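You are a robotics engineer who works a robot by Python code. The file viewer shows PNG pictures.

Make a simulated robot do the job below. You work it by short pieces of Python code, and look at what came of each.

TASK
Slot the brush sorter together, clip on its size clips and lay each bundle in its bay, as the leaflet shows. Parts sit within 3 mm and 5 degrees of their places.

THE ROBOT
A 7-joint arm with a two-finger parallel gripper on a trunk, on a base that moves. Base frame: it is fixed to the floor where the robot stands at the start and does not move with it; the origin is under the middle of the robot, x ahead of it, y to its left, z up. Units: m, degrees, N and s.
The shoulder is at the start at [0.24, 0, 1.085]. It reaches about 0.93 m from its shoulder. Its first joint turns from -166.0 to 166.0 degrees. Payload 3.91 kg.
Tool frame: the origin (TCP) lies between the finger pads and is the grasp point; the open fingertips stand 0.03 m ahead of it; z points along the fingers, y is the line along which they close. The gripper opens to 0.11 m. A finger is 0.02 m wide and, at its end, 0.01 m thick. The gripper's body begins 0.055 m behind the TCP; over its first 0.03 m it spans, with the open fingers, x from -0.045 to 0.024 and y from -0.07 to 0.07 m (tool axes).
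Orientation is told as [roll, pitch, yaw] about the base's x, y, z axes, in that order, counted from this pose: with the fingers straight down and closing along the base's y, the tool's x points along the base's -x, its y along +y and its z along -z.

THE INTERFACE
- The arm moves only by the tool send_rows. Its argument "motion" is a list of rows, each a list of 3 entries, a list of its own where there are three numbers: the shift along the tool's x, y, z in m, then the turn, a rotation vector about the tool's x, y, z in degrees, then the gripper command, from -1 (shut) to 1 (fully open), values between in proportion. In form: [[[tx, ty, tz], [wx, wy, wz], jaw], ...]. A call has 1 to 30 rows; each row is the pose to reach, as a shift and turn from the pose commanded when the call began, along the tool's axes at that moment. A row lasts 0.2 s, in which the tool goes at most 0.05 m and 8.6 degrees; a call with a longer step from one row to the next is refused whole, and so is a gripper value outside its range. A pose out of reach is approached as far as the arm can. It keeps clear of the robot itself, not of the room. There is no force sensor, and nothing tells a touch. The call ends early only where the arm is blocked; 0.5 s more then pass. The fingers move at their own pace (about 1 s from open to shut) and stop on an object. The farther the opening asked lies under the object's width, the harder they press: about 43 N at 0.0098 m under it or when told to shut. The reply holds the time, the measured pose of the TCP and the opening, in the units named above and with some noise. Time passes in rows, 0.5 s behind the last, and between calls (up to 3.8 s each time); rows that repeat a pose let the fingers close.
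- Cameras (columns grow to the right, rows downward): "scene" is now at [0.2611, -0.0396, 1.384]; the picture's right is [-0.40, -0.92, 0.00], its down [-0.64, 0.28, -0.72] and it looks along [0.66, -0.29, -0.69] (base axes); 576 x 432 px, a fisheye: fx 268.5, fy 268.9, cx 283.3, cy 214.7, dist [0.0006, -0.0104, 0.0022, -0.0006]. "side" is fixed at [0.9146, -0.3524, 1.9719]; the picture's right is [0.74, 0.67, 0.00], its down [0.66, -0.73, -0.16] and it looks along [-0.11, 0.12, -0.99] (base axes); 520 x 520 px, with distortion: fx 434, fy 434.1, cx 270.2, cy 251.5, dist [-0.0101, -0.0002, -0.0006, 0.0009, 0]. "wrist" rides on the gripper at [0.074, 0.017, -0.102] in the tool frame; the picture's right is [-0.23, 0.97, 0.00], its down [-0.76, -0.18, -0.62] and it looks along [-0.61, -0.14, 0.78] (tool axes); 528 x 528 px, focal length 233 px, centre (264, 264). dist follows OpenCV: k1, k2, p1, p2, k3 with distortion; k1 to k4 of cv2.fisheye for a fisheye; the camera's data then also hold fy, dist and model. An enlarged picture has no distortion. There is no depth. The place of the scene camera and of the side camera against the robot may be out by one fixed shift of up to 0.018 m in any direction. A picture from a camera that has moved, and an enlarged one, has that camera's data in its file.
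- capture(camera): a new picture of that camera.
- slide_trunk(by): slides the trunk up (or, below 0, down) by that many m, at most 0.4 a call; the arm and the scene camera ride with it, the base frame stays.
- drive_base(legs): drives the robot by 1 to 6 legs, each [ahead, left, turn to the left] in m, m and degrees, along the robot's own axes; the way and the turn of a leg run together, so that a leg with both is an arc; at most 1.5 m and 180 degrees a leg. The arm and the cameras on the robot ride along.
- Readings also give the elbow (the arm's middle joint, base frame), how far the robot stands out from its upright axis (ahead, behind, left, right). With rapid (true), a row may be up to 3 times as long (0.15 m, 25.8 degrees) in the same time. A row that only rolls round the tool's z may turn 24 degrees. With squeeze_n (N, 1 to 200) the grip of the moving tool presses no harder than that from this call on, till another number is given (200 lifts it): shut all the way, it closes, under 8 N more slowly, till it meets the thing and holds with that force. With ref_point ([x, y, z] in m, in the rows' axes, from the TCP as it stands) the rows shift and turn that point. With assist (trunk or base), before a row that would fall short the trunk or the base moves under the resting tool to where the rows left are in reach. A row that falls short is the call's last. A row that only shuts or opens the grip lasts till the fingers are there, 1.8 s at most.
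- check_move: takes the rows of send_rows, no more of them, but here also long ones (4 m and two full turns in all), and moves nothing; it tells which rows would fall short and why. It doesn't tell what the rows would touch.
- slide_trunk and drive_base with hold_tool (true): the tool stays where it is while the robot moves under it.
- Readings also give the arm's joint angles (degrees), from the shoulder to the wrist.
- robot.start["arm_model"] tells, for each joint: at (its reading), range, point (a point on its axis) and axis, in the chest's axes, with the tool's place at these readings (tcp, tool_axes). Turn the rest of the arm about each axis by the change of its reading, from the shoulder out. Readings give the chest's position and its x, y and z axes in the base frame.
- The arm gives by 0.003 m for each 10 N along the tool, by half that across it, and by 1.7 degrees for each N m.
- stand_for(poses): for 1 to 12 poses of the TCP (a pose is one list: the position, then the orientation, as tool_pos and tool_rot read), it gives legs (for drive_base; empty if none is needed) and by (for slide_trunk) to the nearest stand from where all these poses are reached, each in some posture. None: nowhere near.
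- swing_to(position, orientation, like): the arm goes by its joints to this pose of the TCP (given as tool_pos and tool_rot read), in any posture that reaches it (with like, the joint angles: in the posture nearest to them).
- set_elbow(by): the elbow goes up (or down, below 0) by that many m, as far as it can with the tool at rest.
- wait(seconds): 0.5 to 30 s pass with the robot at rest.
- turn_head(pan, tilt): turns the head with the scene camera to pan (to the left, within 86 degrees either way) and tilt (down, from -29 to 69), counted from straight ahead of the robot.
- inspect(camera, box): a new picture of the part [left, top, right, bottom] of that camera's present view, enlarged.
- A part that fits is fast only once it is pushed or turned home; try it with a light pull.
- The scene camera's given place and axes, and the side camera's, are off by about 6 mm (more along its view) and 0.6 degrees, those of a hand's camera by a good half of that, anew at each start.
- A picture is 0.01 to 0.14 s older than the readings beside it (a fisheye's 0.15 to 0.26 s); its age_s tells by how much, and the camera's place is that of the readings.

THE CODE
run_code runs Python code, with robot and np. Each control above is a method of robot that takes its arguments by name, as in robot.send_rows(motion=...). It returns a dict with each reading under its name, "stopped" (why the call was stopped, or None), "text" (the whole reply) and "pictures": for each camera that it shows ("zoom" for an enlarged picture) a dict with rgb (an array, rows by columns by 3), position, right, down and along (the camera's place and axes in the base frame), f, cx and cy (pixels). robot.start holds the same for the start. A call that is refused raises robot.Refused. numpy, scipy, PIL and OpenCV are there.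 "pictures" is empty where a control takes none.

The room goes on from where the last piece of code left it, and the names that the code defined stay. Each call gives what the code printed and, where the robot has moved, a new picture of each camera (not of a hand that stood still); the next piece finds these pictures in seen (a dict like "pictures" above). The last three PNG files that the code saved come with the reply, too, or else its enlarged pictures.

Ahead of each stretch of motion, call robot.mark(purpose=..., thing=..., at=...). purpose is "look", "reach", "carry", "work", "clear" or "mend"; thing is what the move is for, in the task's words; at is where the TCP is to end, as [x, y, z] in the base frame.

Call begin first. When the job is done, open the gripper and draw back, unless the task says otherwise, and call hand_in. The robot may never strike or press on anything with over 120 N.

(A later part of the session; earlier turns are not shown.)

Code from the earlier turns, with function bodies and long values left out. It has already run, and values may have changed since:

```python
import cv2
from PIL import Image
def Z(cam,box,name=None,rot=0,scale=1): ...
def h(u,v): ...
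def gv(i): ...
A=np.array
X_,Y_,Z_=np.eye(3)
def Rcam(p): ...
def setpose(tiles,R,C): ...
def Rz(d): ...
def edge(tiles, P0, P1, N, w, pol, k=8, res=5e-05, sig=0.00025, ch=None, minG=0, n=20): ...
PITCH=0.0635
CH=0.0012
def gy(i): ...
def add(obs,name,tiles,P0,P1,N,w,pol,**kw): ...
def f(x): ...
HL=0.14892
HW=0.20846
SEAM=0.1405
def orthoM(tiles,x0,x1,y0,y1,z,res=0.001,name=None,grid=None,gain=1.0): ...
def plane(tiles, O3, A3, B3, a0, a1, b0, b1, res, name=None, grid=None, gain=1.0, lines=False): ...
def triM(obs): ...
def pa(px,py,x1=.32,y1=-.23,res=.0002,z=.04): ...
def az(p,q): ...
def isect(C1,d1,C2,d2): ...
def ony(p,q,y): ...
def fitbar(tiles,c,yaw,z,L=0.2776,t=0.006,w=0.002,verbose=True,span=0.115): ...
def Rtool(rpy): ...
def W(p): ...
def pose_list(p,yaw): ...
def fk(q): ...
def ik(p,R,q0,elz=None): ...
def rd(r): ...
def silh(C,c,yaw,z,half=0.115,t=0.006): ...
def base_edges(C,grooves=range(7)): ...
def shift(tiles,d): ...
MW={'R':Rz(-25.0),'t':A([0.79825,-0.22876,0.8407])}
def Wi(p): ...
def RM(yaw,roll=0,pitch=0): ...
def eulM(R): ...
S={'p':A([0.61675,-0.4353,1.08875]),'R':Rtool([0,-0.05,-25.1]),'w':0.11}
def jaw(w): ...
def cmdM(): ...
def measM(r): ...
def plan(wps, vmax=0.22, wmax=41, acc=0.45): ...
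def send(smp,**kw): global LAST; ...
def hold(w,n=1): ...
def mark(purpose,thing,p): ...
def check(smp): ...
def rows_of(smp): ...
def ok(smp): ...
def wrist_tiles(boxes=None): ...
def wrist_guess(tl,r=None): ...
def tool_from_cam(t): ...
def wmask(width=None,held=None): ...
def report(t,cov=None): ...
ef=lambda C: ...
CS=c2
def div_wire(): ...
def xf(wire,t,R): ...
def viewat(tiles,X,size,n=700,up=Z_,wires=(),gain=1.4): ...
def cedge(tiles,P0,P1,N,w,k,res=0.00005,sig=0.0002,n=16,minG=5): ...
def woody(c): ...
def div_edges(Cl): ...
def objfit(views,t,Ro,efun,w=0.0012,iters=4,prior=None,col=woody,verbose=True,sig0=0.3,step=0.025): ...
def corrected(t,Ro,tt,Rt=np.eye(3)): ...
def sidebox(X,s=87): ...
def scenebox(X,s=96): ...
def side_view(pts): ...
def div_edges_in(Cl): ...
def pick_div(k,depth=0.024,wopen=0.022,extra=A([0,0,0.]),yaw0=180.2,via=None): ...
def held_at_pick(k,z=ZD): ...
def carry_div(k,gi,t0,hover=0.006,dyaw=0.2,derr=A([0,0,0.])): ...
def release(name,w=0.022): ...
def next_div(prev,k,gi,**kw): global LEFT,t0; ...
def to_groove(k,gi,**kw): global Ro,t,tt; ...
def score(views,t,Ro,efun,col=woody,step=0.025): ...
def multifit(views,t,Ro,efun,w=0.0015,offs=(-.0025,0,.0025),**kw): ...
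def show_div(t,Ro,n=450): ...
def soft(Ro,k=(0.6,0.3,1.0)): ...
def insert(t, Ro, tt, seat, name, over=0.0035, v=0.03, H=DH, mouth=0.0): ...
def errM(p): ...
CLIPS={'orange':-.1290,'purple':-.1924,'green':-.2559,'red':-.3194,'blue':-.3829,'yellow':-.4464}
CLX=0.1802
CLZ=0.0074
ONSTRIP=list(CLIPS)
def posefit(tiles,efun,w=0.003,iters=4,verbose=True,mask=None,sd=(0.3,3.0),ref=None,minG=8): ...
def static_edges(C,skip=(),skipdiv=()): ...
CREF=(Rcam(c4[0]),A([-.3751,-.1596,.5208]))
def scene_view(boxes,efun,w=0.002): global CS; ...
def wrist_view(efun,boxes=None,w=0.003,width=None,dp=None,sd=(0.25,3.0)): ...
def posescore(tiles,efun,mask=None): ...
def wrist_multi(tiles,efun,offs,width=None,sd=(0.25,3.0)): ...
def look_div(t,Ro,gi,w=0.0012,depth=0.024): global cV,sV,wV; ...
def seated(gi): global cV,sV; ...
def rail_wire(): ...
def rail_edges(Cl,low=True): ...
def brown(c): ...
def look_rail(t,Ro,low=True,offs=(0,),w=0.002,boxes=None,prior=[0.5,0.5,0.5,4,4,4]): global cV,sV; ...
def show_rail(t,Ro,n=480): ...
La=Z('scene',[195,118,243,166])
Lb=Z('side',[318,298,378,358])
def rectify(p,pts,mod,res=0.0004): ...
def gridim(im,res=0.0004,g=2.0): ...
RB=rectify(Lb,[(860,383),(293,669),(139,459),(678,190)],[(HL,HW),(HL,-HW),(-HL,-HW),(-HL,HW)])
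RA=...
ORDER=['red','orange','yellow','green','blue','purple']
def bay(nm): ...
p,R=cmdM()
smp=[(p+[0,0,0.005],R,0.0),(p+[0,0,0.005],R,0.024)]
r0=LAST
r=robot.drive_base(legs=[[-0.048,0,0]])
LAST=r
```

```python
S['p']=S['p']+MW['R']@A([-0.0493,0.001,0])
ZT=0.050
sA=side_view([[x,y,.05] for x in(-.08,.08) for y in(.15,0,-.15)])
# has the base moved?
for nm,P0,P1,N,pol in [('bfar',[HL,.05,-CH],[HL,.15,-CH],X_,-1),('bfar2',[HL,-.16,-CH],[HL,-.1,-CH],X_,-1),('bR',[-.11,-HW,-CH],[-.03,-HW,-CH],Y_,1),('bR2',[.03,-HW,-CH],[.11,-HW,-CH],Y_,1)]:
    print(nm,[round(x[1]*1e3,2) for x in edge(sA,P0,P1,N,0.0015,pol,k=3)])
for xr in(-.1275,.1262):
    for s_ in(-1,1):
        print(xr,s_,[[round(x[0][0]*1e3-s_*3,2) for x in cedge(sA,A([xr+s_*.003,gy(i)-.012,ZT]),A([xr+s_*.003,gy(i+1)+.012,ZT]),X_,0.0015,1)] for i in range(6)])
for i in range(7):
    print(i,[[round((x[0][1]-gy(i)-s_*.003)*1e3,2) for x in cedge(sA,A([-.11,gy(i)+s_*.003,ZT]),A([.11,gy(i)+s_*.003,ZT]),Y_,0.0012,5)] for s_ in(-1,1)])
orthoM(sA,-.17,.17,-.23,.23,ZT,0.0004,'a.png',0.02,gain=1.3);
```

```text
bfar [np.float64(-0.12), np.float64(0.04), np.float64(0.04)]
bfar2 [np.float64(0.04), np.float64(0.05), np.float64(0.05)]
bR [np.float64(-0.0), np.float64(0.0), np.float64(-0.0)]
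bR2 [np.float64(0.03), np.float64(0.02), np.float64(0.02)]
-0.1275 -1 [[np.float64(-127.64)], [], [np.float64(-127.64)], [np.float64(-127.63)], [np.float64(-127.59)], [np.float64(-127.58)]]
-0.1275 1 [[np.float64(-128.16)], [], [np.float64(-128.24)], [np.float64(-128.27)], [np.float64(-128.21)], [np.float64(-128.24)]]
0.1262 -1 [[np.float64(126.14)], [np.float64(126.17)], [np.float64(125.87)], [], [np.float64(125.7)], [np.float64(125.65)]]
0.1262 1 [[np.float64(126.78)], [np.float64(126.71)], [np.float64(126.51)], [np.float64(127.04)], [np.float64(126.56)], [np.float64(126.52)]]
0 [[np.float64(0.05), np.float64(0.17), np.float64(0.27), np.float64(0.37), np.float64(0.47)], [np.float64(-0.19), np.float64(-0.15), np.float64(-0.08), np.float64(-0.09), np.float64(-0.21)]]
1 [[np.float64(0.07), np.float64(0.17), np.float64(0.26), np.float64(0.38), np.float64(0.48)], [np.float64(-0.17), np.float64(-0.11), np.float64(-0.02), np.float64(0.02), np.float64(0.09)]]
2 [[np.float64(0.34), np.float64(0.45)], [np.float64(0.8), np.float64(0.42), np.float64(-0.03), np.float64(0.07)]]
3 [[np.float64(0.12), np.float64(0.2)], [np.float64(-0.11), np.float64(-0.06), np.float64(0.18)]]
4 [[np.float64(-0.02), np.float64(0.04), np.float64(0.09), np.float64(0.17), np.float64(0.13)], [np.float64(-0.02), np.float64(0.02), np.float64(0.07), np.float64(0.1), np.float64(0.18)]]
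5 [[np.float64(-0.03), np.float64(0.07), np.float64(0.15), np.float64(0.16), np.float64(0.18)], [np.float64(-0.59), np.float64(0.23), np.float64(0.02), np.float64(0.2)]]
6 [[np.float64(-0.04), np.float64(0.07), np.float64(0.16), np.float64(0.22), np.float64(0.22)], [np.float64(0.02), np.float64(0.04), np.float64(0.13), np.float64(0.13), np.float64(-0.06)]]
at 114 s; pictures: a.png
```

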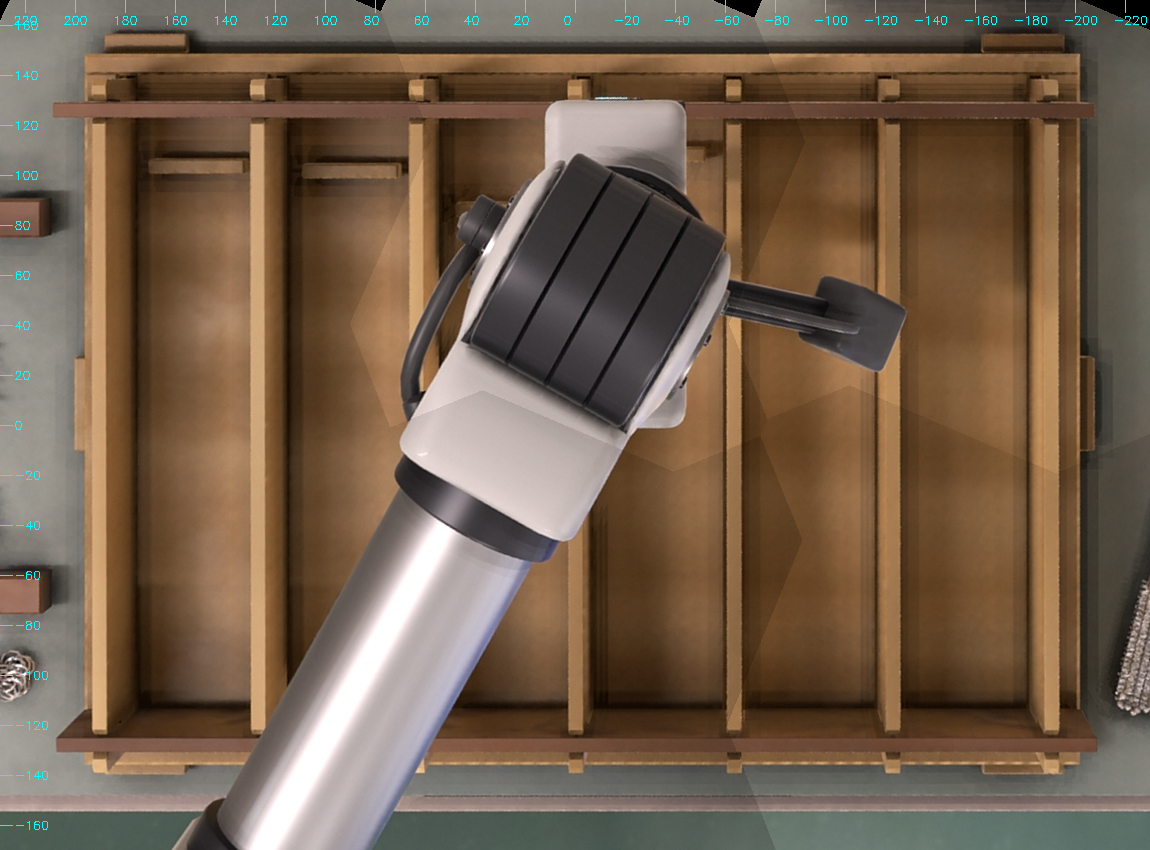

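```python
XN=-0.1277;XF=0.1262;PLACED=[]
def static_edges(C,skip=(),skipdiv=()):
    E=[]
    for i in range(7):
        sg=np.sign(gy(i)-C[1])
        for s_,wt in ((sg,1.0),(-sg,0.5)):
            y=gy(i)+s_*0.0029
            E.append((A([-.115,y+0.0,ZT-.0001]),A([.115,y+0.0002,ZT-.0001]),Y_*s_,-1,wt))
    for xr in(XN,XF):
        sg=np.sign(xr-C[0])
        for i in range(6):
            if xr==XN and ORDER[i] in PLACED: continue
            E.append((A([xr+sg*.003,gy(i+1)+.008,ZT]),A([xr+sg*.003,gy(i)-.008,ZT]),X_,0,1.0))
            if abs(xr-C[0])<0.05: E.append((A([xr-sg*.003,gy(i+1)+.008,ZT]),A([xr-sg*.003,gy(i)-.008,ZT]),X_,0,0.5))
    if C[0]<-0.1:
        for b in range(6): E.append((A([-SEAM,gy(b)-.008,-0.0003]),A([-SEAM,gy(b+1)+.008,-0.0003]),X_,'dark',0.5))
    if C[0]>0.15:
        for b in range(6): E.append((A([SEAM,gy(b)-.008,-0.0003]),A([SEAM,gy(b+1)+.008,-0.0003]),X_,'dark',0.5))
    for nm in ONSTRIP:
        y=CLIPS[nm];sx=np.sign(CLX-C[0]);sy=np.sign(y-C[1])
        E.append((A([CLX+sx*.0068,y-.012,CLZ]),A([CLX+sx*.0068,y+.012,CLZ]),X_,0,1))
        E.append((A([CLX-.005,y+sy*.016,CLZ]),A([CLX+.005,y+sy*.016,CLZ]),Y_,0,1))
        if C[2]<0.3:
            E.append((A([CLX-sx*.0068,y-.012,CLZ]),A([CLX-sx*.0068,y+.012,CLZ]),X_,0,0.5))
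            E.append((A([CLX-.005,y-sy*.016,CLZ]),A([CLX+.005,y-sy*.016,CLZ]),Y_,0,0.5))
    if C[2]<0.3 and C[0]>0.1:   # the strip's top edges, between the clips
        for j in range(5):
            y=-.1290-.0635*j-.03175;sx=np.sign(CLX-C[0])
            E.append((A([CLX+sx*.003,y-.01,-.0006]),A([CLX+sx*.003,y+.01,-.0006]),X_,0,0.5))
    return E
CREF=(CREF[0],A([-.3751-.0495,-.1596+.001,.5208]))
CS=setpose(CS,CREF[0],CREF[1])
tl=[Z('scene',scenebox(X,s)) for X,s in [([0,.12,.05],120),([0,-.1,.05],120),([.18,-.35,0],110),([-.12,0,0.02],110)]]
C=CREF[1]+Z_*(LAST['chest position'][2]-1.0847)
CS=posefit(setpose(tl,CREF[0],C),static_edges,w=0.003,iters=5,sd=(0.3,A([2,2,.8])),ref=(CREF[0],C));print(posescore(CS,static_edges))
CREF=(Rcam(CS[0]),CS[0]['position']-Z_*(LAST['chest position'][2]-1.0847))
a=orthoM(CS,-.17,.22,-.47,.23,ZT,0.0006);b=orthoM(sA,-.17,.22,-.47,.23,ZT,0.0006);Image.fromarray(a//2+b//2).save('a.png')
wV=wrist_view(static_edges,dp=A([-.003,-.002,.001]));wV=wrist_multi(wV,static_edges,[[0,0,0],[.003,0,0],[-.003,0,0]]);report(wV)
ec=A([-0.005,0,0.001]);p,R=cmdM()
g=A([CLX,CLIPS['red'],CLZ+0.03+0.012])-ec
smp=plan([dict(p=[g[0],g[1],0.108],w=0.026,blend=0.04),dict(p=g,v=0.1)])
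print(A([s[0] for s in smp]).round(3))
assert ok(smp)
mark('reach','red size clip',g);r=send(smp)
wV=wrist_view(static_edges,dp=ec);wV=wrist_multi(wV,static_edges,[[0,0,0],[.003,0,0],[-.003,0,0],[0,.003,0],[0,-.003,0]]);report(wV)
orthoM(wV,.12,.24,-.42,-.22,CLZ,0.0002,'b.png',0.01);
```

```text
n 146 med 0.046 out 3 sd [0.011 0.023 0.011] [0.19 0.12 0.23] C [-0.4221 -0.1592  0.5186]
109.95353656692876
n 45 med 0.03 out 1 sd [0.076 0.063 0.043] [0.23 0.22 0.21] C [ 0.0619 -0.0943  0.2194]
   start [0, 0, 0] [ 76.9 -23.3 118. ] 37.8
   start [0.003, 0, 0] [ 79.9 -23.3 118. ] 37.1
   start [-0.003, 0, 0] [ 75.  -23.3 118. ] 36.9
n 45 med 0.027 out 1 sd [0.075 0.063 0.042] [0.22 0.22 0.21] C [ 0.062  -0.0941  0.2195]
vis tool [ 76.94 -23.26 118.  ] [-0.22  0.22 90.3 ] | vis-cmd [-2.66 -4.06  3.  ] [-0.22  0.22  0.05] | vis-meas [-2.35 -3.37  1.6 ] [-0.02  0.02 -0.  ]
[[ 0.082 -0.027  0.115]
 [ 0.09  -0.049  0.114]
 [ 0.103 -0.085  0.113]
 [ 0.117 -0.124  0.113]
 [ 0.13  -0.163  0.112]
 [ 0.144 -0.202  0.111]
 [ 0.158 -0.241  0.11 ]
 [ 0.171 -0.28   0.109]
 [ 0.182 -0.311  0.097]
 [ 0.185 -0.319  0.075]
 [ 0.185 -0.319  0.056]
 [ 0.185 -0.319  0.048]]
t 117.7 rows 12 stopped None | cmd [ 185.2 -319.4   48.4] [-0.   -0.   90.25] | meas-cmd [-0.3 -3.7  2.3] [-0.2   0.2   0.05] w 0.0256 q [-21.3, 94.4, 94.4, 67.8, 84.0, 87.6, 43.4] chest z 1.0829
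n 10 med 0.026 out 1 sd [0.238 0.244 0.108] [0.62 0.64 0.48] C [ 0.1665 -0.3919  0.1486]
   start [0, 0, 0] [ 181.5 -320.3   47.5] 5.6
   start [0.003, 0, 0] [ 185.3 -320.4   48. ] 1.8
   start [-0.003, 0, 0] [ 179.7 -320.2   47.5] 4.6
   start [0, 0.003, 0] [ 181.6 -317.9   46.7] 5.1
   start [0, -0.003, 0] [ 181.4 -322.4   48.9] 5.9
n 12 med 0.046 out 3 sd [0.235 0.243 0.074] [0.63 0.53 0.72] C [ 0.1665 -0.3941  0.15  ]
vis tool [ 181.59 -322.41   49.04] [ 0.25  0.31 90.04] | vis-cmd [-3.61 -3.01  0.64] [ 0.25  0.31 -0.21] | vis-meas [-3.31  0.66 -1.66] [ 0.45  0.11 -0.26]
at 118 s; pictures: scene, wrist, side, a.png, b.png
```

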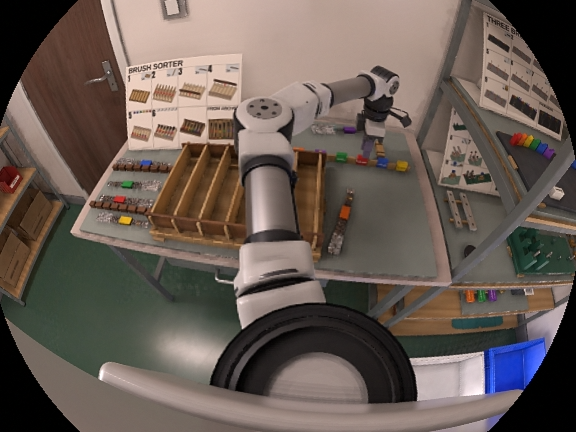

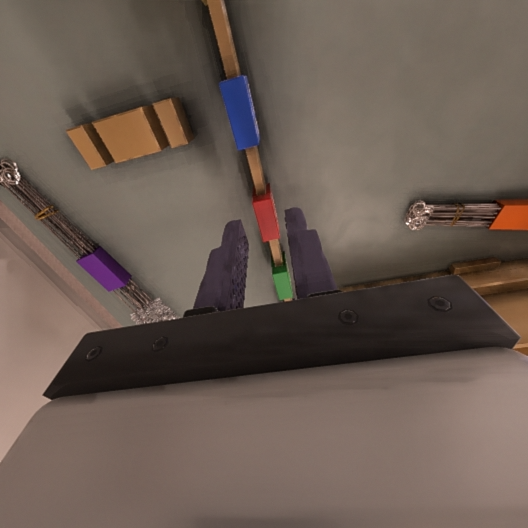

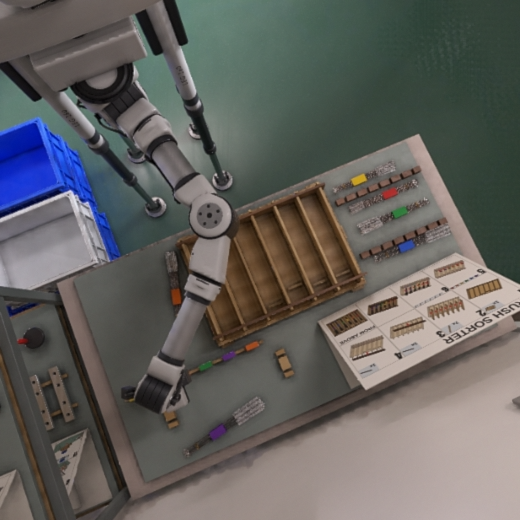

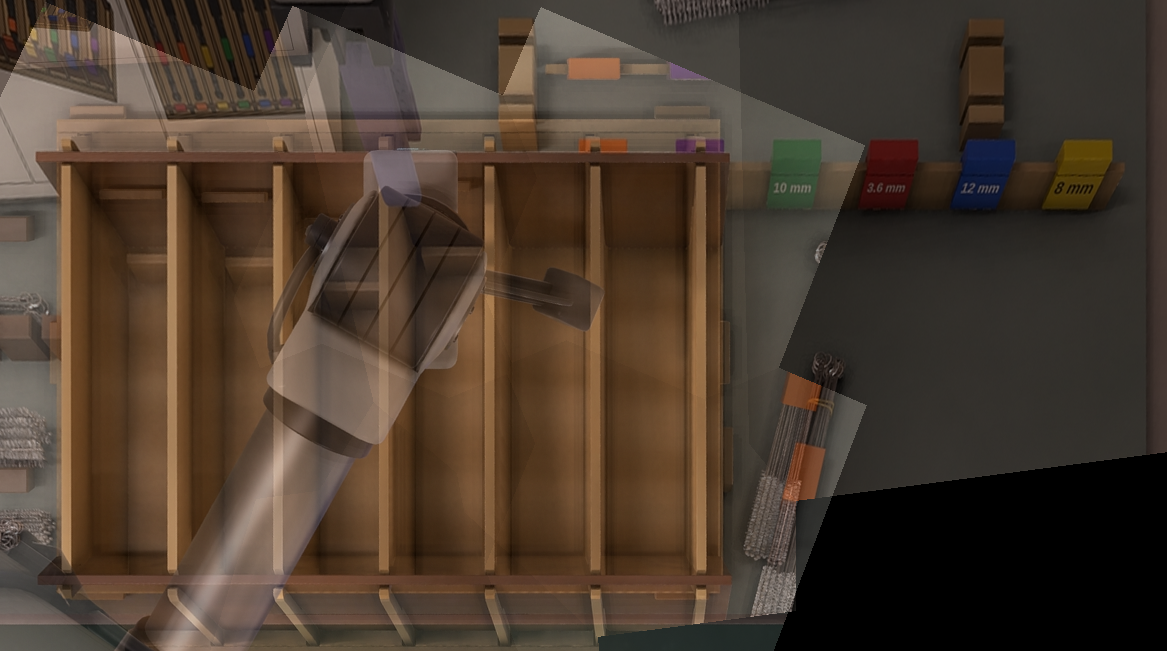

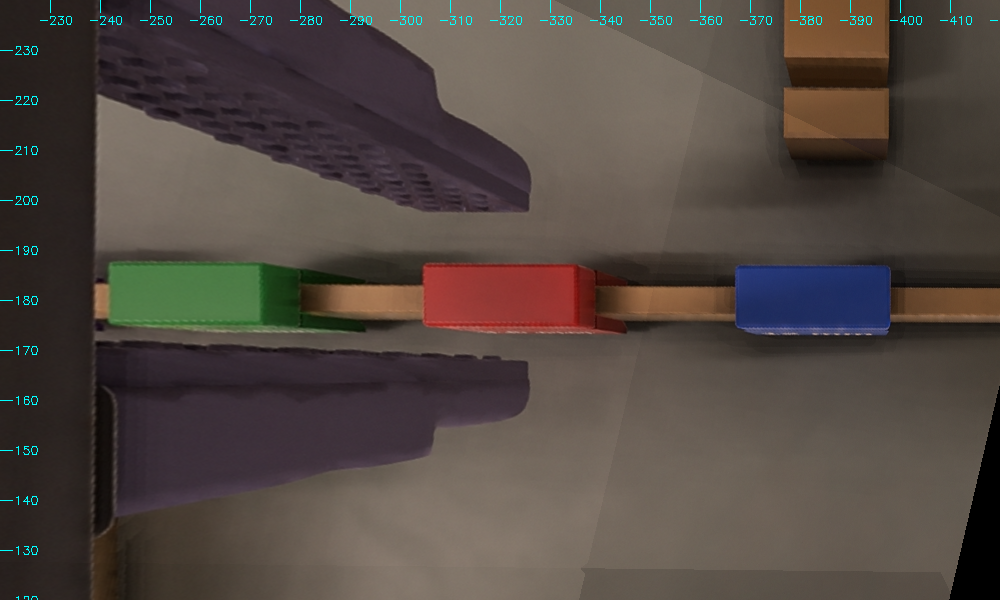

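```python
CLX=0.1806;CT=0.0064
def clip_top_edges(C,y,x=None,z=None,inner=True):
    x=CLX if x is None else x;z=CLZ if z is None else z;E=[]
    sx=np.sign(x-C[0]);sy=np.sign(y-C[1]);b=0.0001
    E.append((A([x+sx*(CT-b),y-.012,z-b]),A([x+sx*(CT-b),y+.012,z-b]),X_,0,1))
    E.append((A([x-.005,y+sy*(.016-b),z-b]),A([x+.005,y+sy*(.016-b),z-b]),Y_,0,1))
    if inner:
        E.append((A([x-sx*(CT-.0003),y-.012,z]),A([x-sx*(CT-.0003),y+.012,z]),X_,0,0.4))
        E.append((A([x-.005,y-sy*(.016-.0003),z]),A([x+.005,y-sy*(.016-.0003),z]),Y_,0,0.6))
    return E
_old_static=static_edges
def static_edges(C,skip=(),skipdiv=()):
    global ONSTRIP
    keep=ONSTRIP;ONSTRIP=[];E=_old_static(C);ONSTRIP=keep
    for nm in ONSTRIP: E+=clip_top_edges(C,CLIPS[nm],inner=C[2]<0.3)
    if C[2]<0.3 and C[0]>0.1:
        for nm in CLIPS:
            if nm not in ONSTRIP: E.append((A([CLX+np.sign(CLX-C[0])*.003,CLIPS[nm]-.014,-.0006]),A([CLX+np.sign(CLX-C[0])*.003,CLIPS[nm]+.014,-.0006]),X_,0,0.5))
        # rack blocks
    return E
grid=[[0,dy,dz] for dy in(-.002,0,.002) for dz in(0,.003)]
wV=wrist_multi(wV,static_edges,grid);pv,Rv=report(wV)
orthoM(wV,.14,.22,-.42,-.22,CLZ,0.0002,'b.png',0.01);
```

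```text
start [0, -0.002, 0] [ 181.2 -322.7   49.9] 9.4
   start [0, -0.002, 0.003] [ 181.2 -322.9   51.1] 9.0
   start [0, 0, 0] [ 181.4 -322.7   49.9] 8.8
   start [0, 0, 0.003] [ 181.2 -322.9   51.1] 9.0
   start [0, 0.002, 0] [ 181.6 -320.2   46.9] 8.1
   start [0, 0.002, 0.003] [ 181.  -319.9   52.5] 7.6
n 13 med 0.023 out 2 sd [0.223 0.239 0.096] [0.62 0.53 0.62] C [ 0.1662 -0.3942  0.151 ]
vis tool [ 181.17 -322.69   49.94] [ 0.16  0.26 90.23] | vis-cmd [-4.03 -3.29  1.54] [ 0.16  0.26 -0.02] | vis-meas [-3.74  0.37 -0.76] [ 0.37  0.06 -0.07]
at 118 s; pictures: b.png
```

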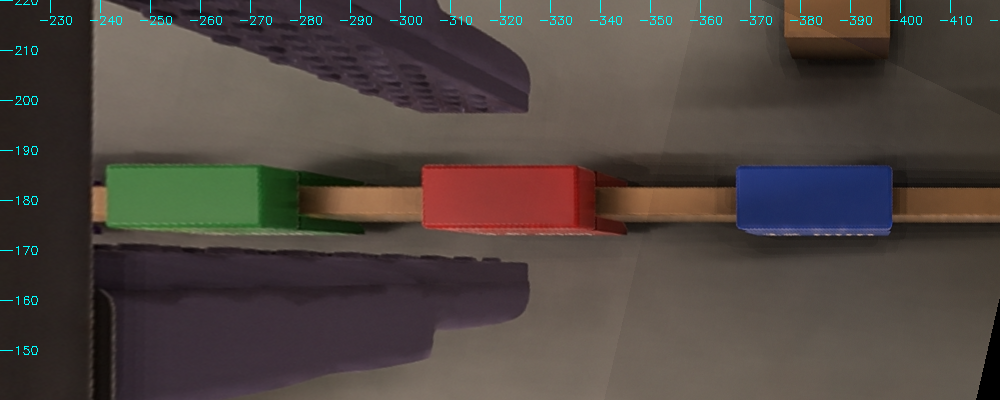

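```python
CLIPS={k:v-0.0004 for k,v in CLIPS.items()};CW=0.0156
def clip_top_edges(C,y,x=None,z=None,inner=True):
    x=CLX if x is None else x;z=CLZ if z is None else z;E=[]
    sx=np.sign(x-C[0]);sy=np.sign(y-C[1]);b=0.0001
    E.append((A([x+sx*(CT-b),y-.012,z-b]),A([x+sx*(CT-b),y+.012,z-b]),X_,0,1))
    E.append((A([x-.005,y+sy*(CW-b),z-b]),A([x+.005,y+sy*(CW-b),z-b]),Y_,0,1))
    if inner:
        E.append((A([x-sx*(CT-.0003),y-.012,z]),A([x-sx*(CT-.0003),y+.012,z]),X_,0,0.4))
        E.append((A([x-.005,y-sy*(CW-.0003),z]),A([x+.005,y-sy*(CW-.0003),z]),Y_,0,0.4))
    return E
wV=wrist_multi(wV,static_edges,[[0,0,0],[0,0,.001]]);pv,Rv=report(wV)
p,R=cmdM();g=p+A([CLX,CLIPS['red'],CLZ+0.019])-pv;print((g-p)*1e3)
mark('reach','red size clip',g)
r=send(plan([dict(p=[g[0],g[1],p[2]-0.009],v=0.04,blend=0.003),dict(p=g,v=0.06)])+[(g,R,0.0)])
ONSTRIP.remove('red')
wV=wrist_view(static_edges,dp=pv-p,width=0.012,w=0.002);pv,Rv=report(wV)
cV=scene_view([scenebox([CLX,CLIPS['red'],0]),scenebox([0,.12,.05],120)],static_edges)
X=A([CLX,CLIPS['red'],0])
Image.fromarray(np.hstack([viewat(wV,X,.06,600),viewat(cV,X,.08,600)])).save('a.png')
```

```text
start [0, 0, 0] [ 181.1 -323.6   51.1] 10.5
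   start [0, 0, 0.001] [ 181.1 -323.6   51.1] 10.5
n 13 med 0.027 out 2 sd [0.23 0.24 0.1 ] [0.63 0.53 0.6 ] C [ 0.166  -0.3952  0.152 ]
vis tool [ 181.04 -323.62   50.99] [ 0.21  0.21 90.2 ] | vis-cmd [-4.16 -4.22  2.59] [ 0.21  0.21 -0.05] | vis-meas [-3.87 -0.55  0.29] [ 0.41  0.02 -0.1 ]
[ -0.43790487   3.81558014 -24.59258096]
t 119.4 rows 5 stopped None | cmd [ 184.8 -315.6   23.8] [-0.   -0.   90.25] | meas-cmd [ 0.3 -2.   1.6] [-0.2   0.2   0.05] w 0.0119 q [-21.7, 92.5, 95.7, 68.2, 85.2, 85.7, 43.4] chest z 1.0829
n 5 med 0.021 out 0 sd [0.246 0.245 0.224] [0.54 0.54 0.92] C [ 0.1658 -0.3908  0.1245]
vis tool [ 181.01 -319.16   23.53] [ 0.22  0.18 90.17] | vis-cmd [-3.75 -3.57 -0.27] [ 0.22  0.18 -0.08] | vis-meas [-4.09 -1.59 -1.87] [ 0.42 -0.01 -0.13]
n 88 med 0.027 out 5 sd [0.014 0.029 0.016] [0.24 0.18 0.29] C [-0.4227 -0.1591  0.5189]
at 119 s; pictures: scene, wrist, side, a.png
```

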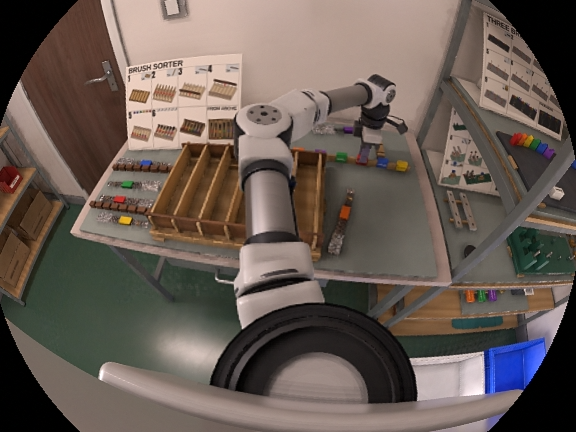

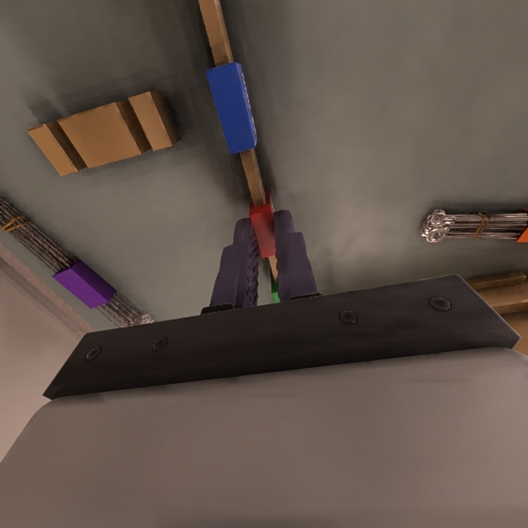

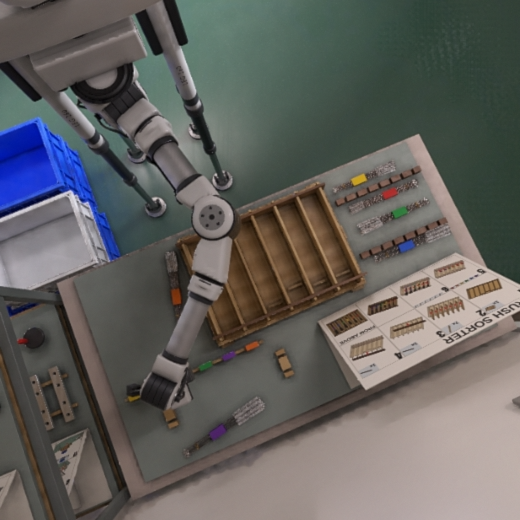

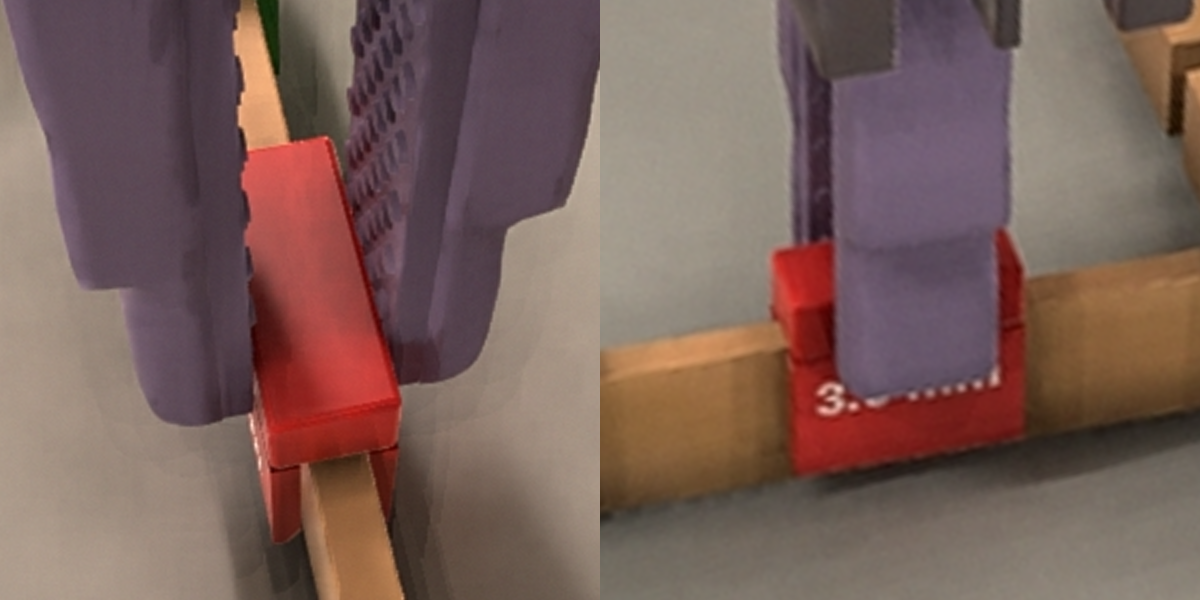

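```python
pv0=pv.copy();wPick=wV
p,R=cmdM();g=p+[0,0,0.035]
mark('carry','red size clip',[XN,bay('red'),0.1])
r=send(plan([dict(p=g,v=0.06)]))
wV=wrist_view(static_edges,dp=A([-.0038,-.0036,0.001]),width=0.012,w=0.003);pv,Rv=report(wV)
cV=scene_view([scenebox([CLX,CLIPS['red'],0.02]),scenebox([0,.12,.05],120)],static_edges)
X=A([CLX,CLIPS['red'],0.035])
Image.fromarray(np.hstack([viewat(wV,X,.05,600),viewat(cV,X-[0,0,.02],.12,600)])).save('a.png')
```

```text
t 120.6 rows 4 stopped None | cmd [ 184.8 -315.6   58.8] [-0.   -0.   90.25] | meas-cmd [ 1.7 -2.7  2.5] [-0.2   0.2   0.05] w 0.0119 q [-21.6, 95.2, 93.9, 67.7, 83.4, 88.4, 43.8] chest z 1.0829
n 6 med 0.018 out 0 sd [0.243 0.242 0.157] [0.67 0.67 1.15] C [ 0.1669 -0.3909  0.1587]
vis tool [ 182.11 -319.34   57.73] [ 0.2   0.17 90.19] | vis-cmd [-2.66 -3.76 -1.08] [ 0.2   0.17 -0.06] | vis-meas [-4.32 -1.07 -3.57] [ 0.4  -0.03 -0.11]
n 85 med 0.038 out 2 sd [0.013 0.026 0.015] [0.22 0.15 0.26] C [-0.4228 -0.1587  0.5191]
at 121 s; pictures: scene, wrist, side, a.png
```

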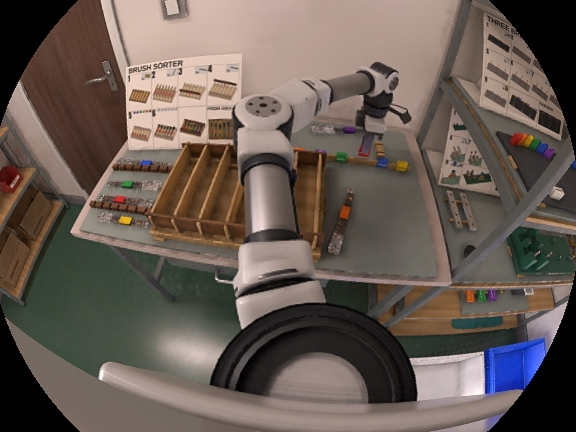

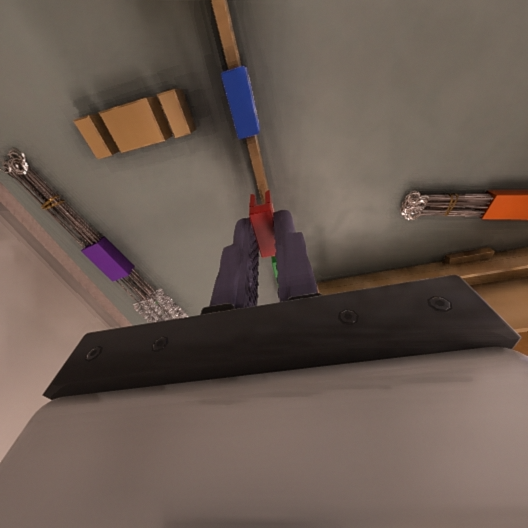

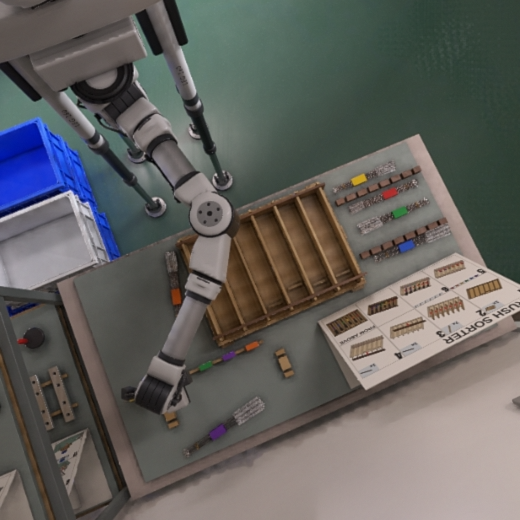

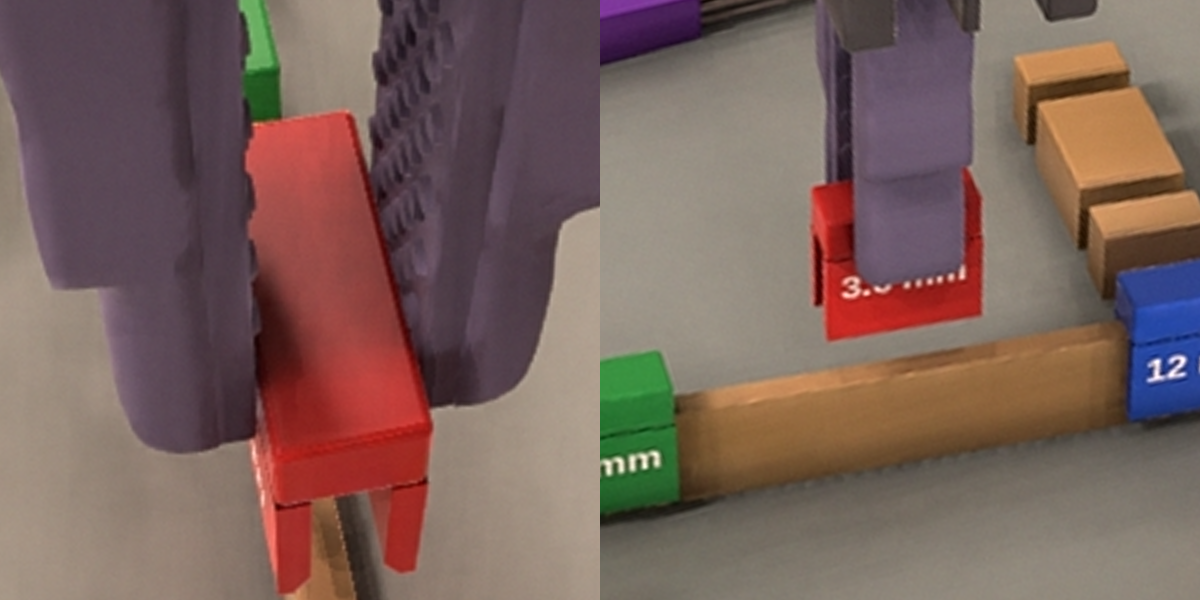

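```python
CHH=0.028
def clip_wire():
    prof=[(-CT,0),(CT,0),(CT,-CHH),(.0047,-CHH),(.0033,-CHH+.0015),(.0033,-.008),(-.0033,-.008),(-.0033,-CHH+.0015),(-.0047,-CHH),(-CT,-CHH)];L=[]
    for i in range(len(prof)):
        a,c=prof[i];a2,c2_=prof[(i+1)%len(prof)]
        for b in(-CW,CW): L.append((A([a,b,c]),A([a2,b,c2_])))
        if abs(a)==CT: L.append((A([a,-CW,c]),A([a,CW,c])))
    return L
def clip_edges(Cl,low=True):
    E=[];sy=np.sign(Cl[1]);sx=np.sign(Cl[0]);near=np.linalg.norm(Cl)<0.25;b=.0001
    if near:
        E.append((A([-.002,-sy*(CW-b),-b]),A([.005,-sy*(CW-b),-b]),1))
        E.append((A([-.005,sy*(CW-.0003),0]),A([.005,sy*(CW-.0003),0]),0.4))
        E.append((A([-.0025,sy*CW,-.008]),A([.0025,sy*CW,-.008]),1))
        E.append((A([-sx*CT,sy*CW,-.002]),A([-sx*CT,sy*CW,-.025]),1))
        E.append((A([sx*.0033,sy*CW,-.011]),A([sx*.0033,sy*CW,-.025]),1))
        E.append((A([-sx*(CT-b),sy*.011,-b]),A([-sx*(CT-b),sy*.015,-b]),0.6))
        if low:
            for s_ in(-1,1): E.append((A([s_*.0049,sy*CW,-CHH]),A([s_*.0061,sy*CW,-CHH]),0.5))
    else:
        E.append((A([sx*CT,-.013,-CHH]),A([sx*CT,.013,-CHH]),1))
        E.append((A([sx*CT,-sy*CW,-.017]),A([sx*CT,-sy*CW,-.026]),1))
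        E.append((A([sx*CT,sy*CW,-.012]),A([sx*CT,sy*CW,-.026]),0.5))
        E.append((A([-sx*CT,sy*CW,-.001]),A([-sx*CT,sy*CW,-.007]),1))
        E.append((A([-.004,sy*(CW-.0003),0]),A([.004,sy*(CW-.0003),0]),0.3))
    return E
def colf(nm):
    def f(c):
        r_,g_,b_=c
        return {'red':r_>2.0*g_ and r_>1.8*b_,'orange':r_>1.7*g_ and r_>3*b_,'yellow':g_>2.6*b_ and r_>2.6*b_ and g_>0.62*r_,'green':g_>1.25*r_ and g_>1.25*b_,'blue':b_>1.6*r_ and b_>1.3*g_,'purple':b_>1.7*g_ and r_>1.3*g_}[nm]
    return f
def look_clip(nm,tt,dp,inhand,low=True,offs=None):
    global cV,wV
    wV=wrist_view(static_edges,dp=dp,width=0.012,w=0.002,boxes=[[150,0,340,190],[320,0,510,190],[0,0,190,190],[0,150,190,340],[150,130,340,320],[215,175,303,263]])
    wV=wrist_multi(wV,static_edges,offs or [[0,0,0],[.003,0,0],[-.003,0,0],[0,.003,0],[0,-.003,0],[-.006,0,0],[.006,0,0]],width=0.012);pv,Rv=report(wV)
    cV=scene_view([scenebox(tt-[0,0,.02]),scenebox([0,.12,.05],120),scenebox([0,-.1,.05],120)],static_edges)
    Ro=Rz(eulM(Rv)[2]-90.26)
    t,Ro=objfit([(wV[-1:],None),(cV,None)],pv+inhand,Ro,lambda C: clip_edges(C,low),col=colf(nm),w=0.0015,iters=5,prior=[0.4,0.3,0.15,0.6,2,2],step=0.012)
    print('in hand',((t-pv)*1e3).round(2))
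    show_clip(t,Ro);return t,Ro,pv
def show_clip(t,Ro):
    wi=xf(clip_wire(),t,Ro)+[(A([XN+s_*.003,t[1]-.06,ZT]),A([XN+s_*.003,t[1]+.04,ZT])) for s_ in(-1,1)]
    Image.fromarray(np.hstack([viewat(wV,t-[0,.012,.02],.055,600,wires=wi),viewat(cV,t-[0,0,.022],.085,600,wires=wi)])).save('a.png')
def carry_clip(nm,inhand,err,hover=0.005):
    p,R=cmdM();tt=A([XN,bay(nm),ZT+0.028+hover]);tg=tt-inhand-err
    smp=plan([dict(p=[p[0],p[1],0.122],blend=0.03,v=0.15),dict(p=[tg[0],tg[1],0.120],R=RM(90.26),blend=0.02),dict(p=tg,v=0.07)])
    assert ok(smp)
    mark('carry',nm+' size clip',tg);send(smp);return tt
inh=A([0,-0.0006,-0.0161]);en=A([0.0015,-0.003,0.003])
tt=carry_clip('red',inh,en)
t,Ro,pv=look_clip('red',tt,en,inh)
```

```text
t 124.6 rows 18 stopped None | cmd [-129.2  162.4   96.1] [-0.   -0.   90.26] | meas-cmd [0.4 1.  0.4] [-0.2   0.3   0.04] w 0.0119 q [-104.3, 94.5, 84.5, 111.1, 83.6, 93.8, 82.3] chest z 1.084
n 40 med 0.02 out 0 sd [0.11  0.087 0.05 ] [0.27 0.33 0.18] C [-0.144   0.0883  0.1992]
   start [0, 0, 0] [-128.9  159.4   97.8] 33.9
   start [0.003, 0, 0] [-127.   159.4   97.9] 31.4
   start [-0.003, 0, 0] [-132.2  159.4   97.9] 31.6
   start [0, 0.003, 0] [-128.9  163.8   98.4] 4.3
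   start [0, -0.003, 0] [-128.9  156.4   97.6] 3.4
   start [-0.006, 0, 0] [-136.2  159.4   97.9] 31.3
   start [0.006, 0, 0] [-123.   159.4   97.9] 33.1
n 40 med 0.015 out 0 sd [0.109 0.086 0.049] [0.27 0.32 0.18] C [-0.1441  0.0886  0.1993]
vis tool [-128.93  159.47   97.78] [-0.19  0.17 90.18] | vis-cmd [ 0.27 -2.88  1.68] [-0.19  0.17 -0.08] | vis-meas [-0.09 -3.84  1.28] [ 0.01 -0.13 -0.12]
n 126 med 0.037 out 1 sd [0.021 0.023 0.011] [0.2  0.18 0.22] C [-0.4226 -0.1589  0.5203]
obj t [-129.48  158.22   81.73] rot [-0.05 -0.1  -0.09] sd [0.24 0.3  0.43] [0.44 0.37 0.18] {0: (3, 0.05), 1: (5, 0.03)}
in hand [ -0.55  -1.25 -16.06]
at 125 s; pictures: scene, wrist, side, a.png
```

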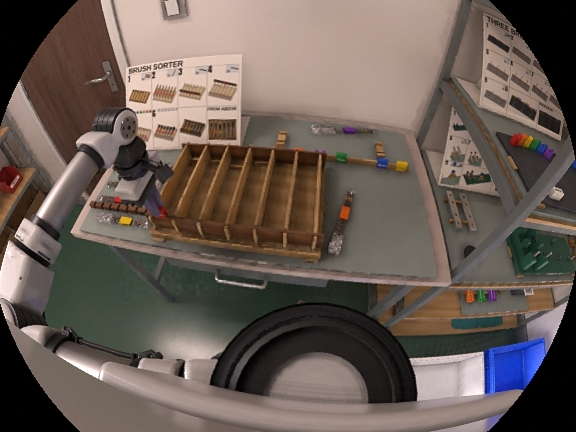

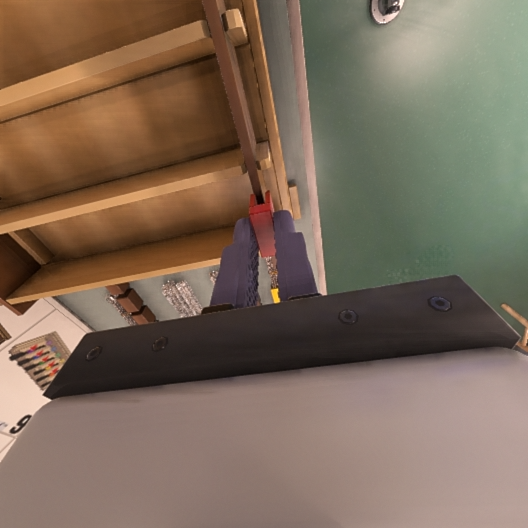

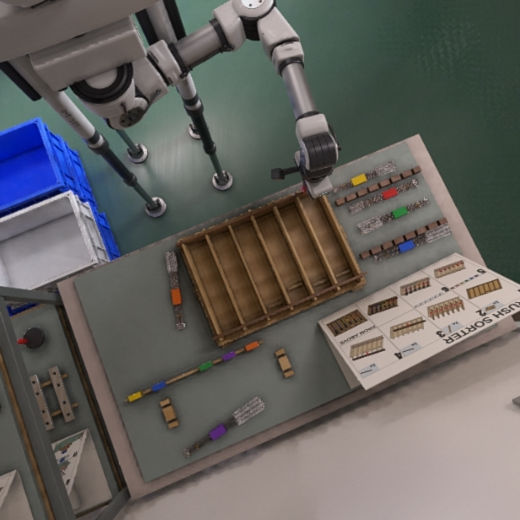

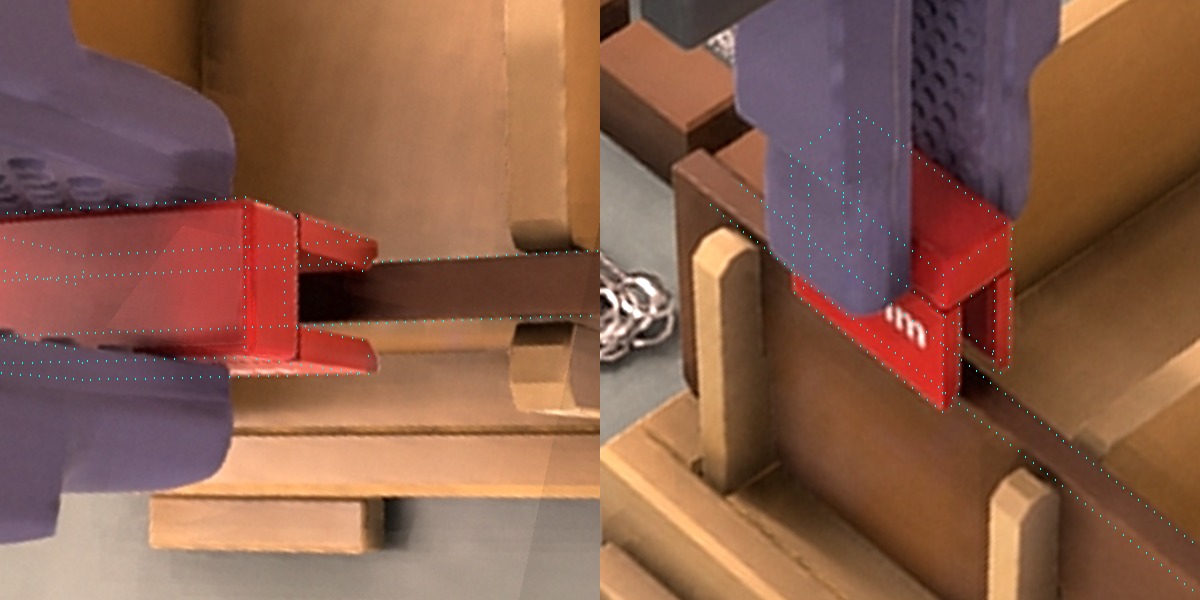

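```python
def press_clip(nm,t,over=0.006,k=0.85):
    p,R=cmdM();d=A([(XN-t[0])*k,(bay(nm)-t[1])*k,0]);drop=float(np.clip(t[2]-CHH-ZT-0.002,0.0003,0.005))
    p1=p+d-Z_*drop;p2=p+d+Z_*(ZT+0.008-over-t[2])
    mark('work',nm+' size clip',p2)
    return send(plan([dict(p=p1,v=0.008,blend=0.0005),dict(p=p2,v=0.03)]))
t_h,pv_h,p_h=t.copy(),pv.copy(),cmdM()[0]
r=press_clip('red',t)
t,Ro,pv=look_clip('red',A([XN,bay('red'),0.058]),A([XN,bay('red'),0.058])-(t_h-pv_h)-cmdM()[0],t_h-pv_h,offs=[[0,0,0],[0,0,.003]])
```

```text
t 126.2 rows 7 stopped None | cmd [-127.7  162.8   66.4] [-0.   -0.   90.26] | meas-cmd [ 0.2 -2.7 10.5] [-0.1  -0.1   0.04] w 0.0119 q [-104.1, 93.0, 86.6, 111.5, 85.8, 92.0, 82.0] chest z 1.084
n 30 med 0.024 out 1 sd [0.117 0.121 0.07 ] [0.3  0.33 0.21] C [-0.1432  0.0862  0.1799]
   start [0, 0, 0] [-127.9  157.6   78.6] 28.1
   start [0, 0, 0.003] [-127.9  157.6   78.7] 28.1
n 31 med 0.012 out 0 sd [0.112 0.117 0.067] [0.29 0.32 0.2 ] C [-0.1434  0.0865  0.1798]
vis tool [-127.94  157.67   78.61] [-4.000e-02 -7.000e-02  9.028e+01] | vis-cmd [-0.25 -5.14 12.24] [-0.04 -0.07  0.02] | vis-meas [-0.49 -2.43  1.71] [ 0.06  0.03 -0.02]
n 128 med 0.044 out 6 sd [0.02  0.022 0.013] [0.22 0.18 0.24] C [-0.4234 -0.1599  0.5224]
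obj t [-128.27  156.49   60.17] rot [-0.25 -0.    0.03] sd [0.16 0.21 0.35] [0.62 0.34 0.18] {0: (5, 0.02), 1: (4, 0.1)}
in hand [ -0.33  -1.17 -18.44]
at 126 s; pictures: scene, wrist, side, a.png
```

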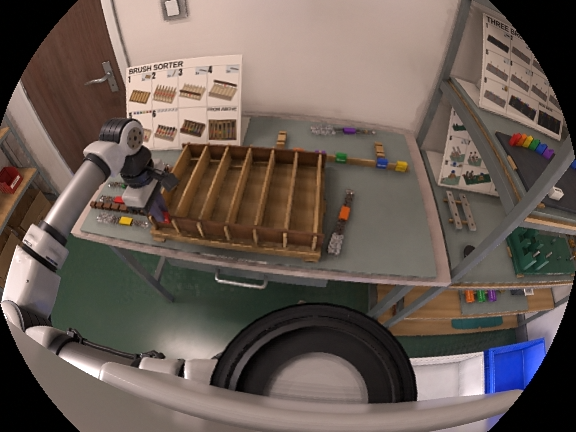

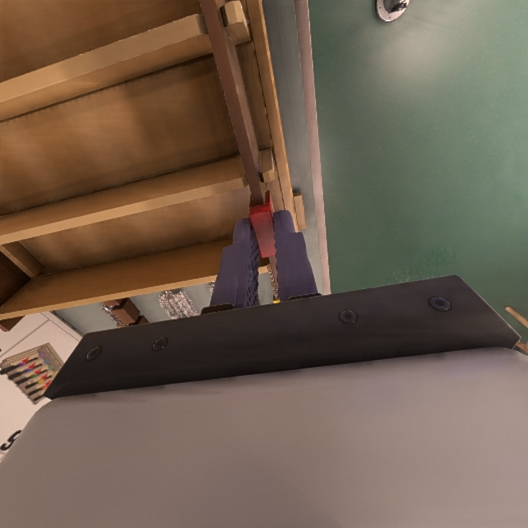

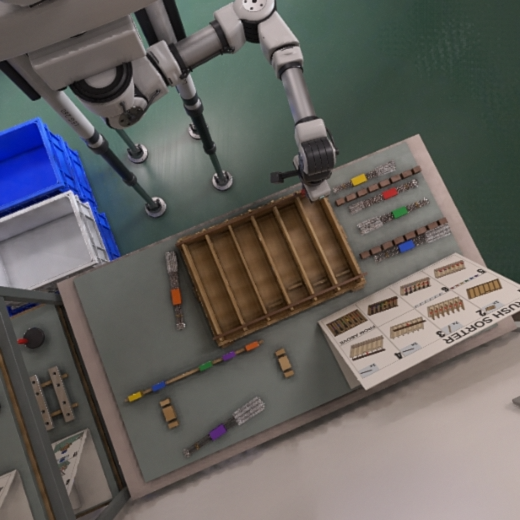

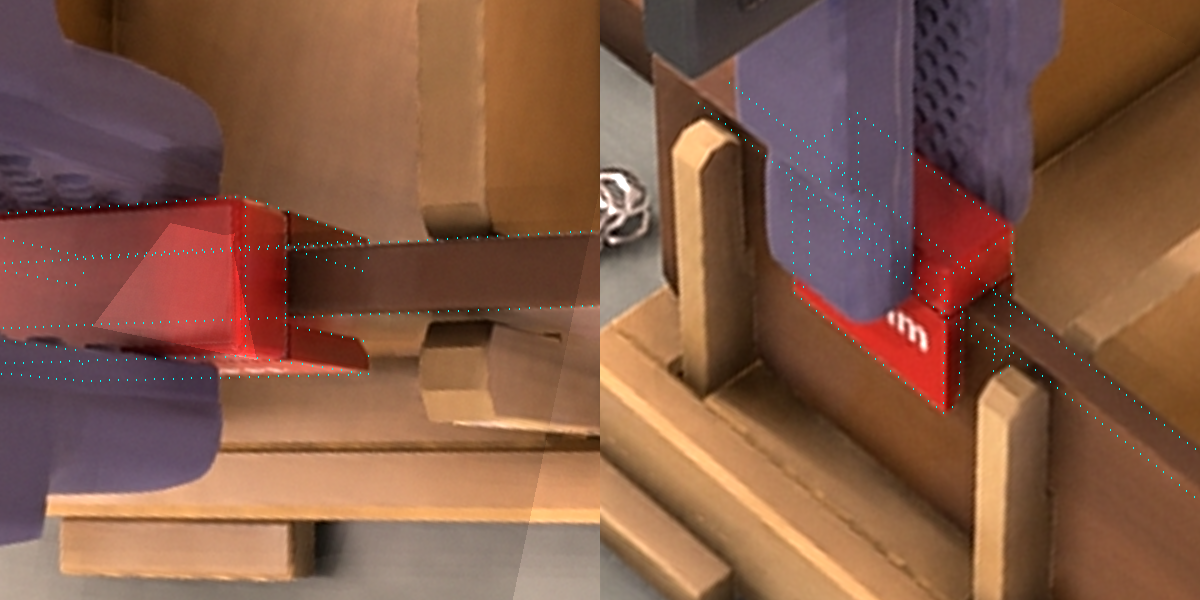

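```python
cz=setpose([Z('scene',scenebox(t-[0,0,.01],64))],Rcam(cV[0]),cV[0]['position'])
sz=side_view([t])
a=viewat(cz,t-[0,.012,.012],.04,700,gain=1.8);b=viewat(wV[-1:],t-[0,.016,.008],.03,700,gain=1.8)
Image.fromarray(np.hstack([a,b])).save('a.png')
a=plane(cz,[0,t[1]-CW,0],X_,Z_,-.142,-.112,.07,.025,0.00006,grid=0.002,gain=1.8,lines=True)
b=plane(wV[-1:],[0,t[1]-CW,0],X_,Z_,-.142,-.112,.07,.025,0.00006,grid=0.002,gain=1.8,lines=True)
Image.fromarray(np.hstack([a,b])).save('b.png')
Image.fromarray(viewat(sz,t,.1,700,gain=1.5)).save('c.png')
```

```text
at 126 s; pictures: a.png, b.png, c.png
```

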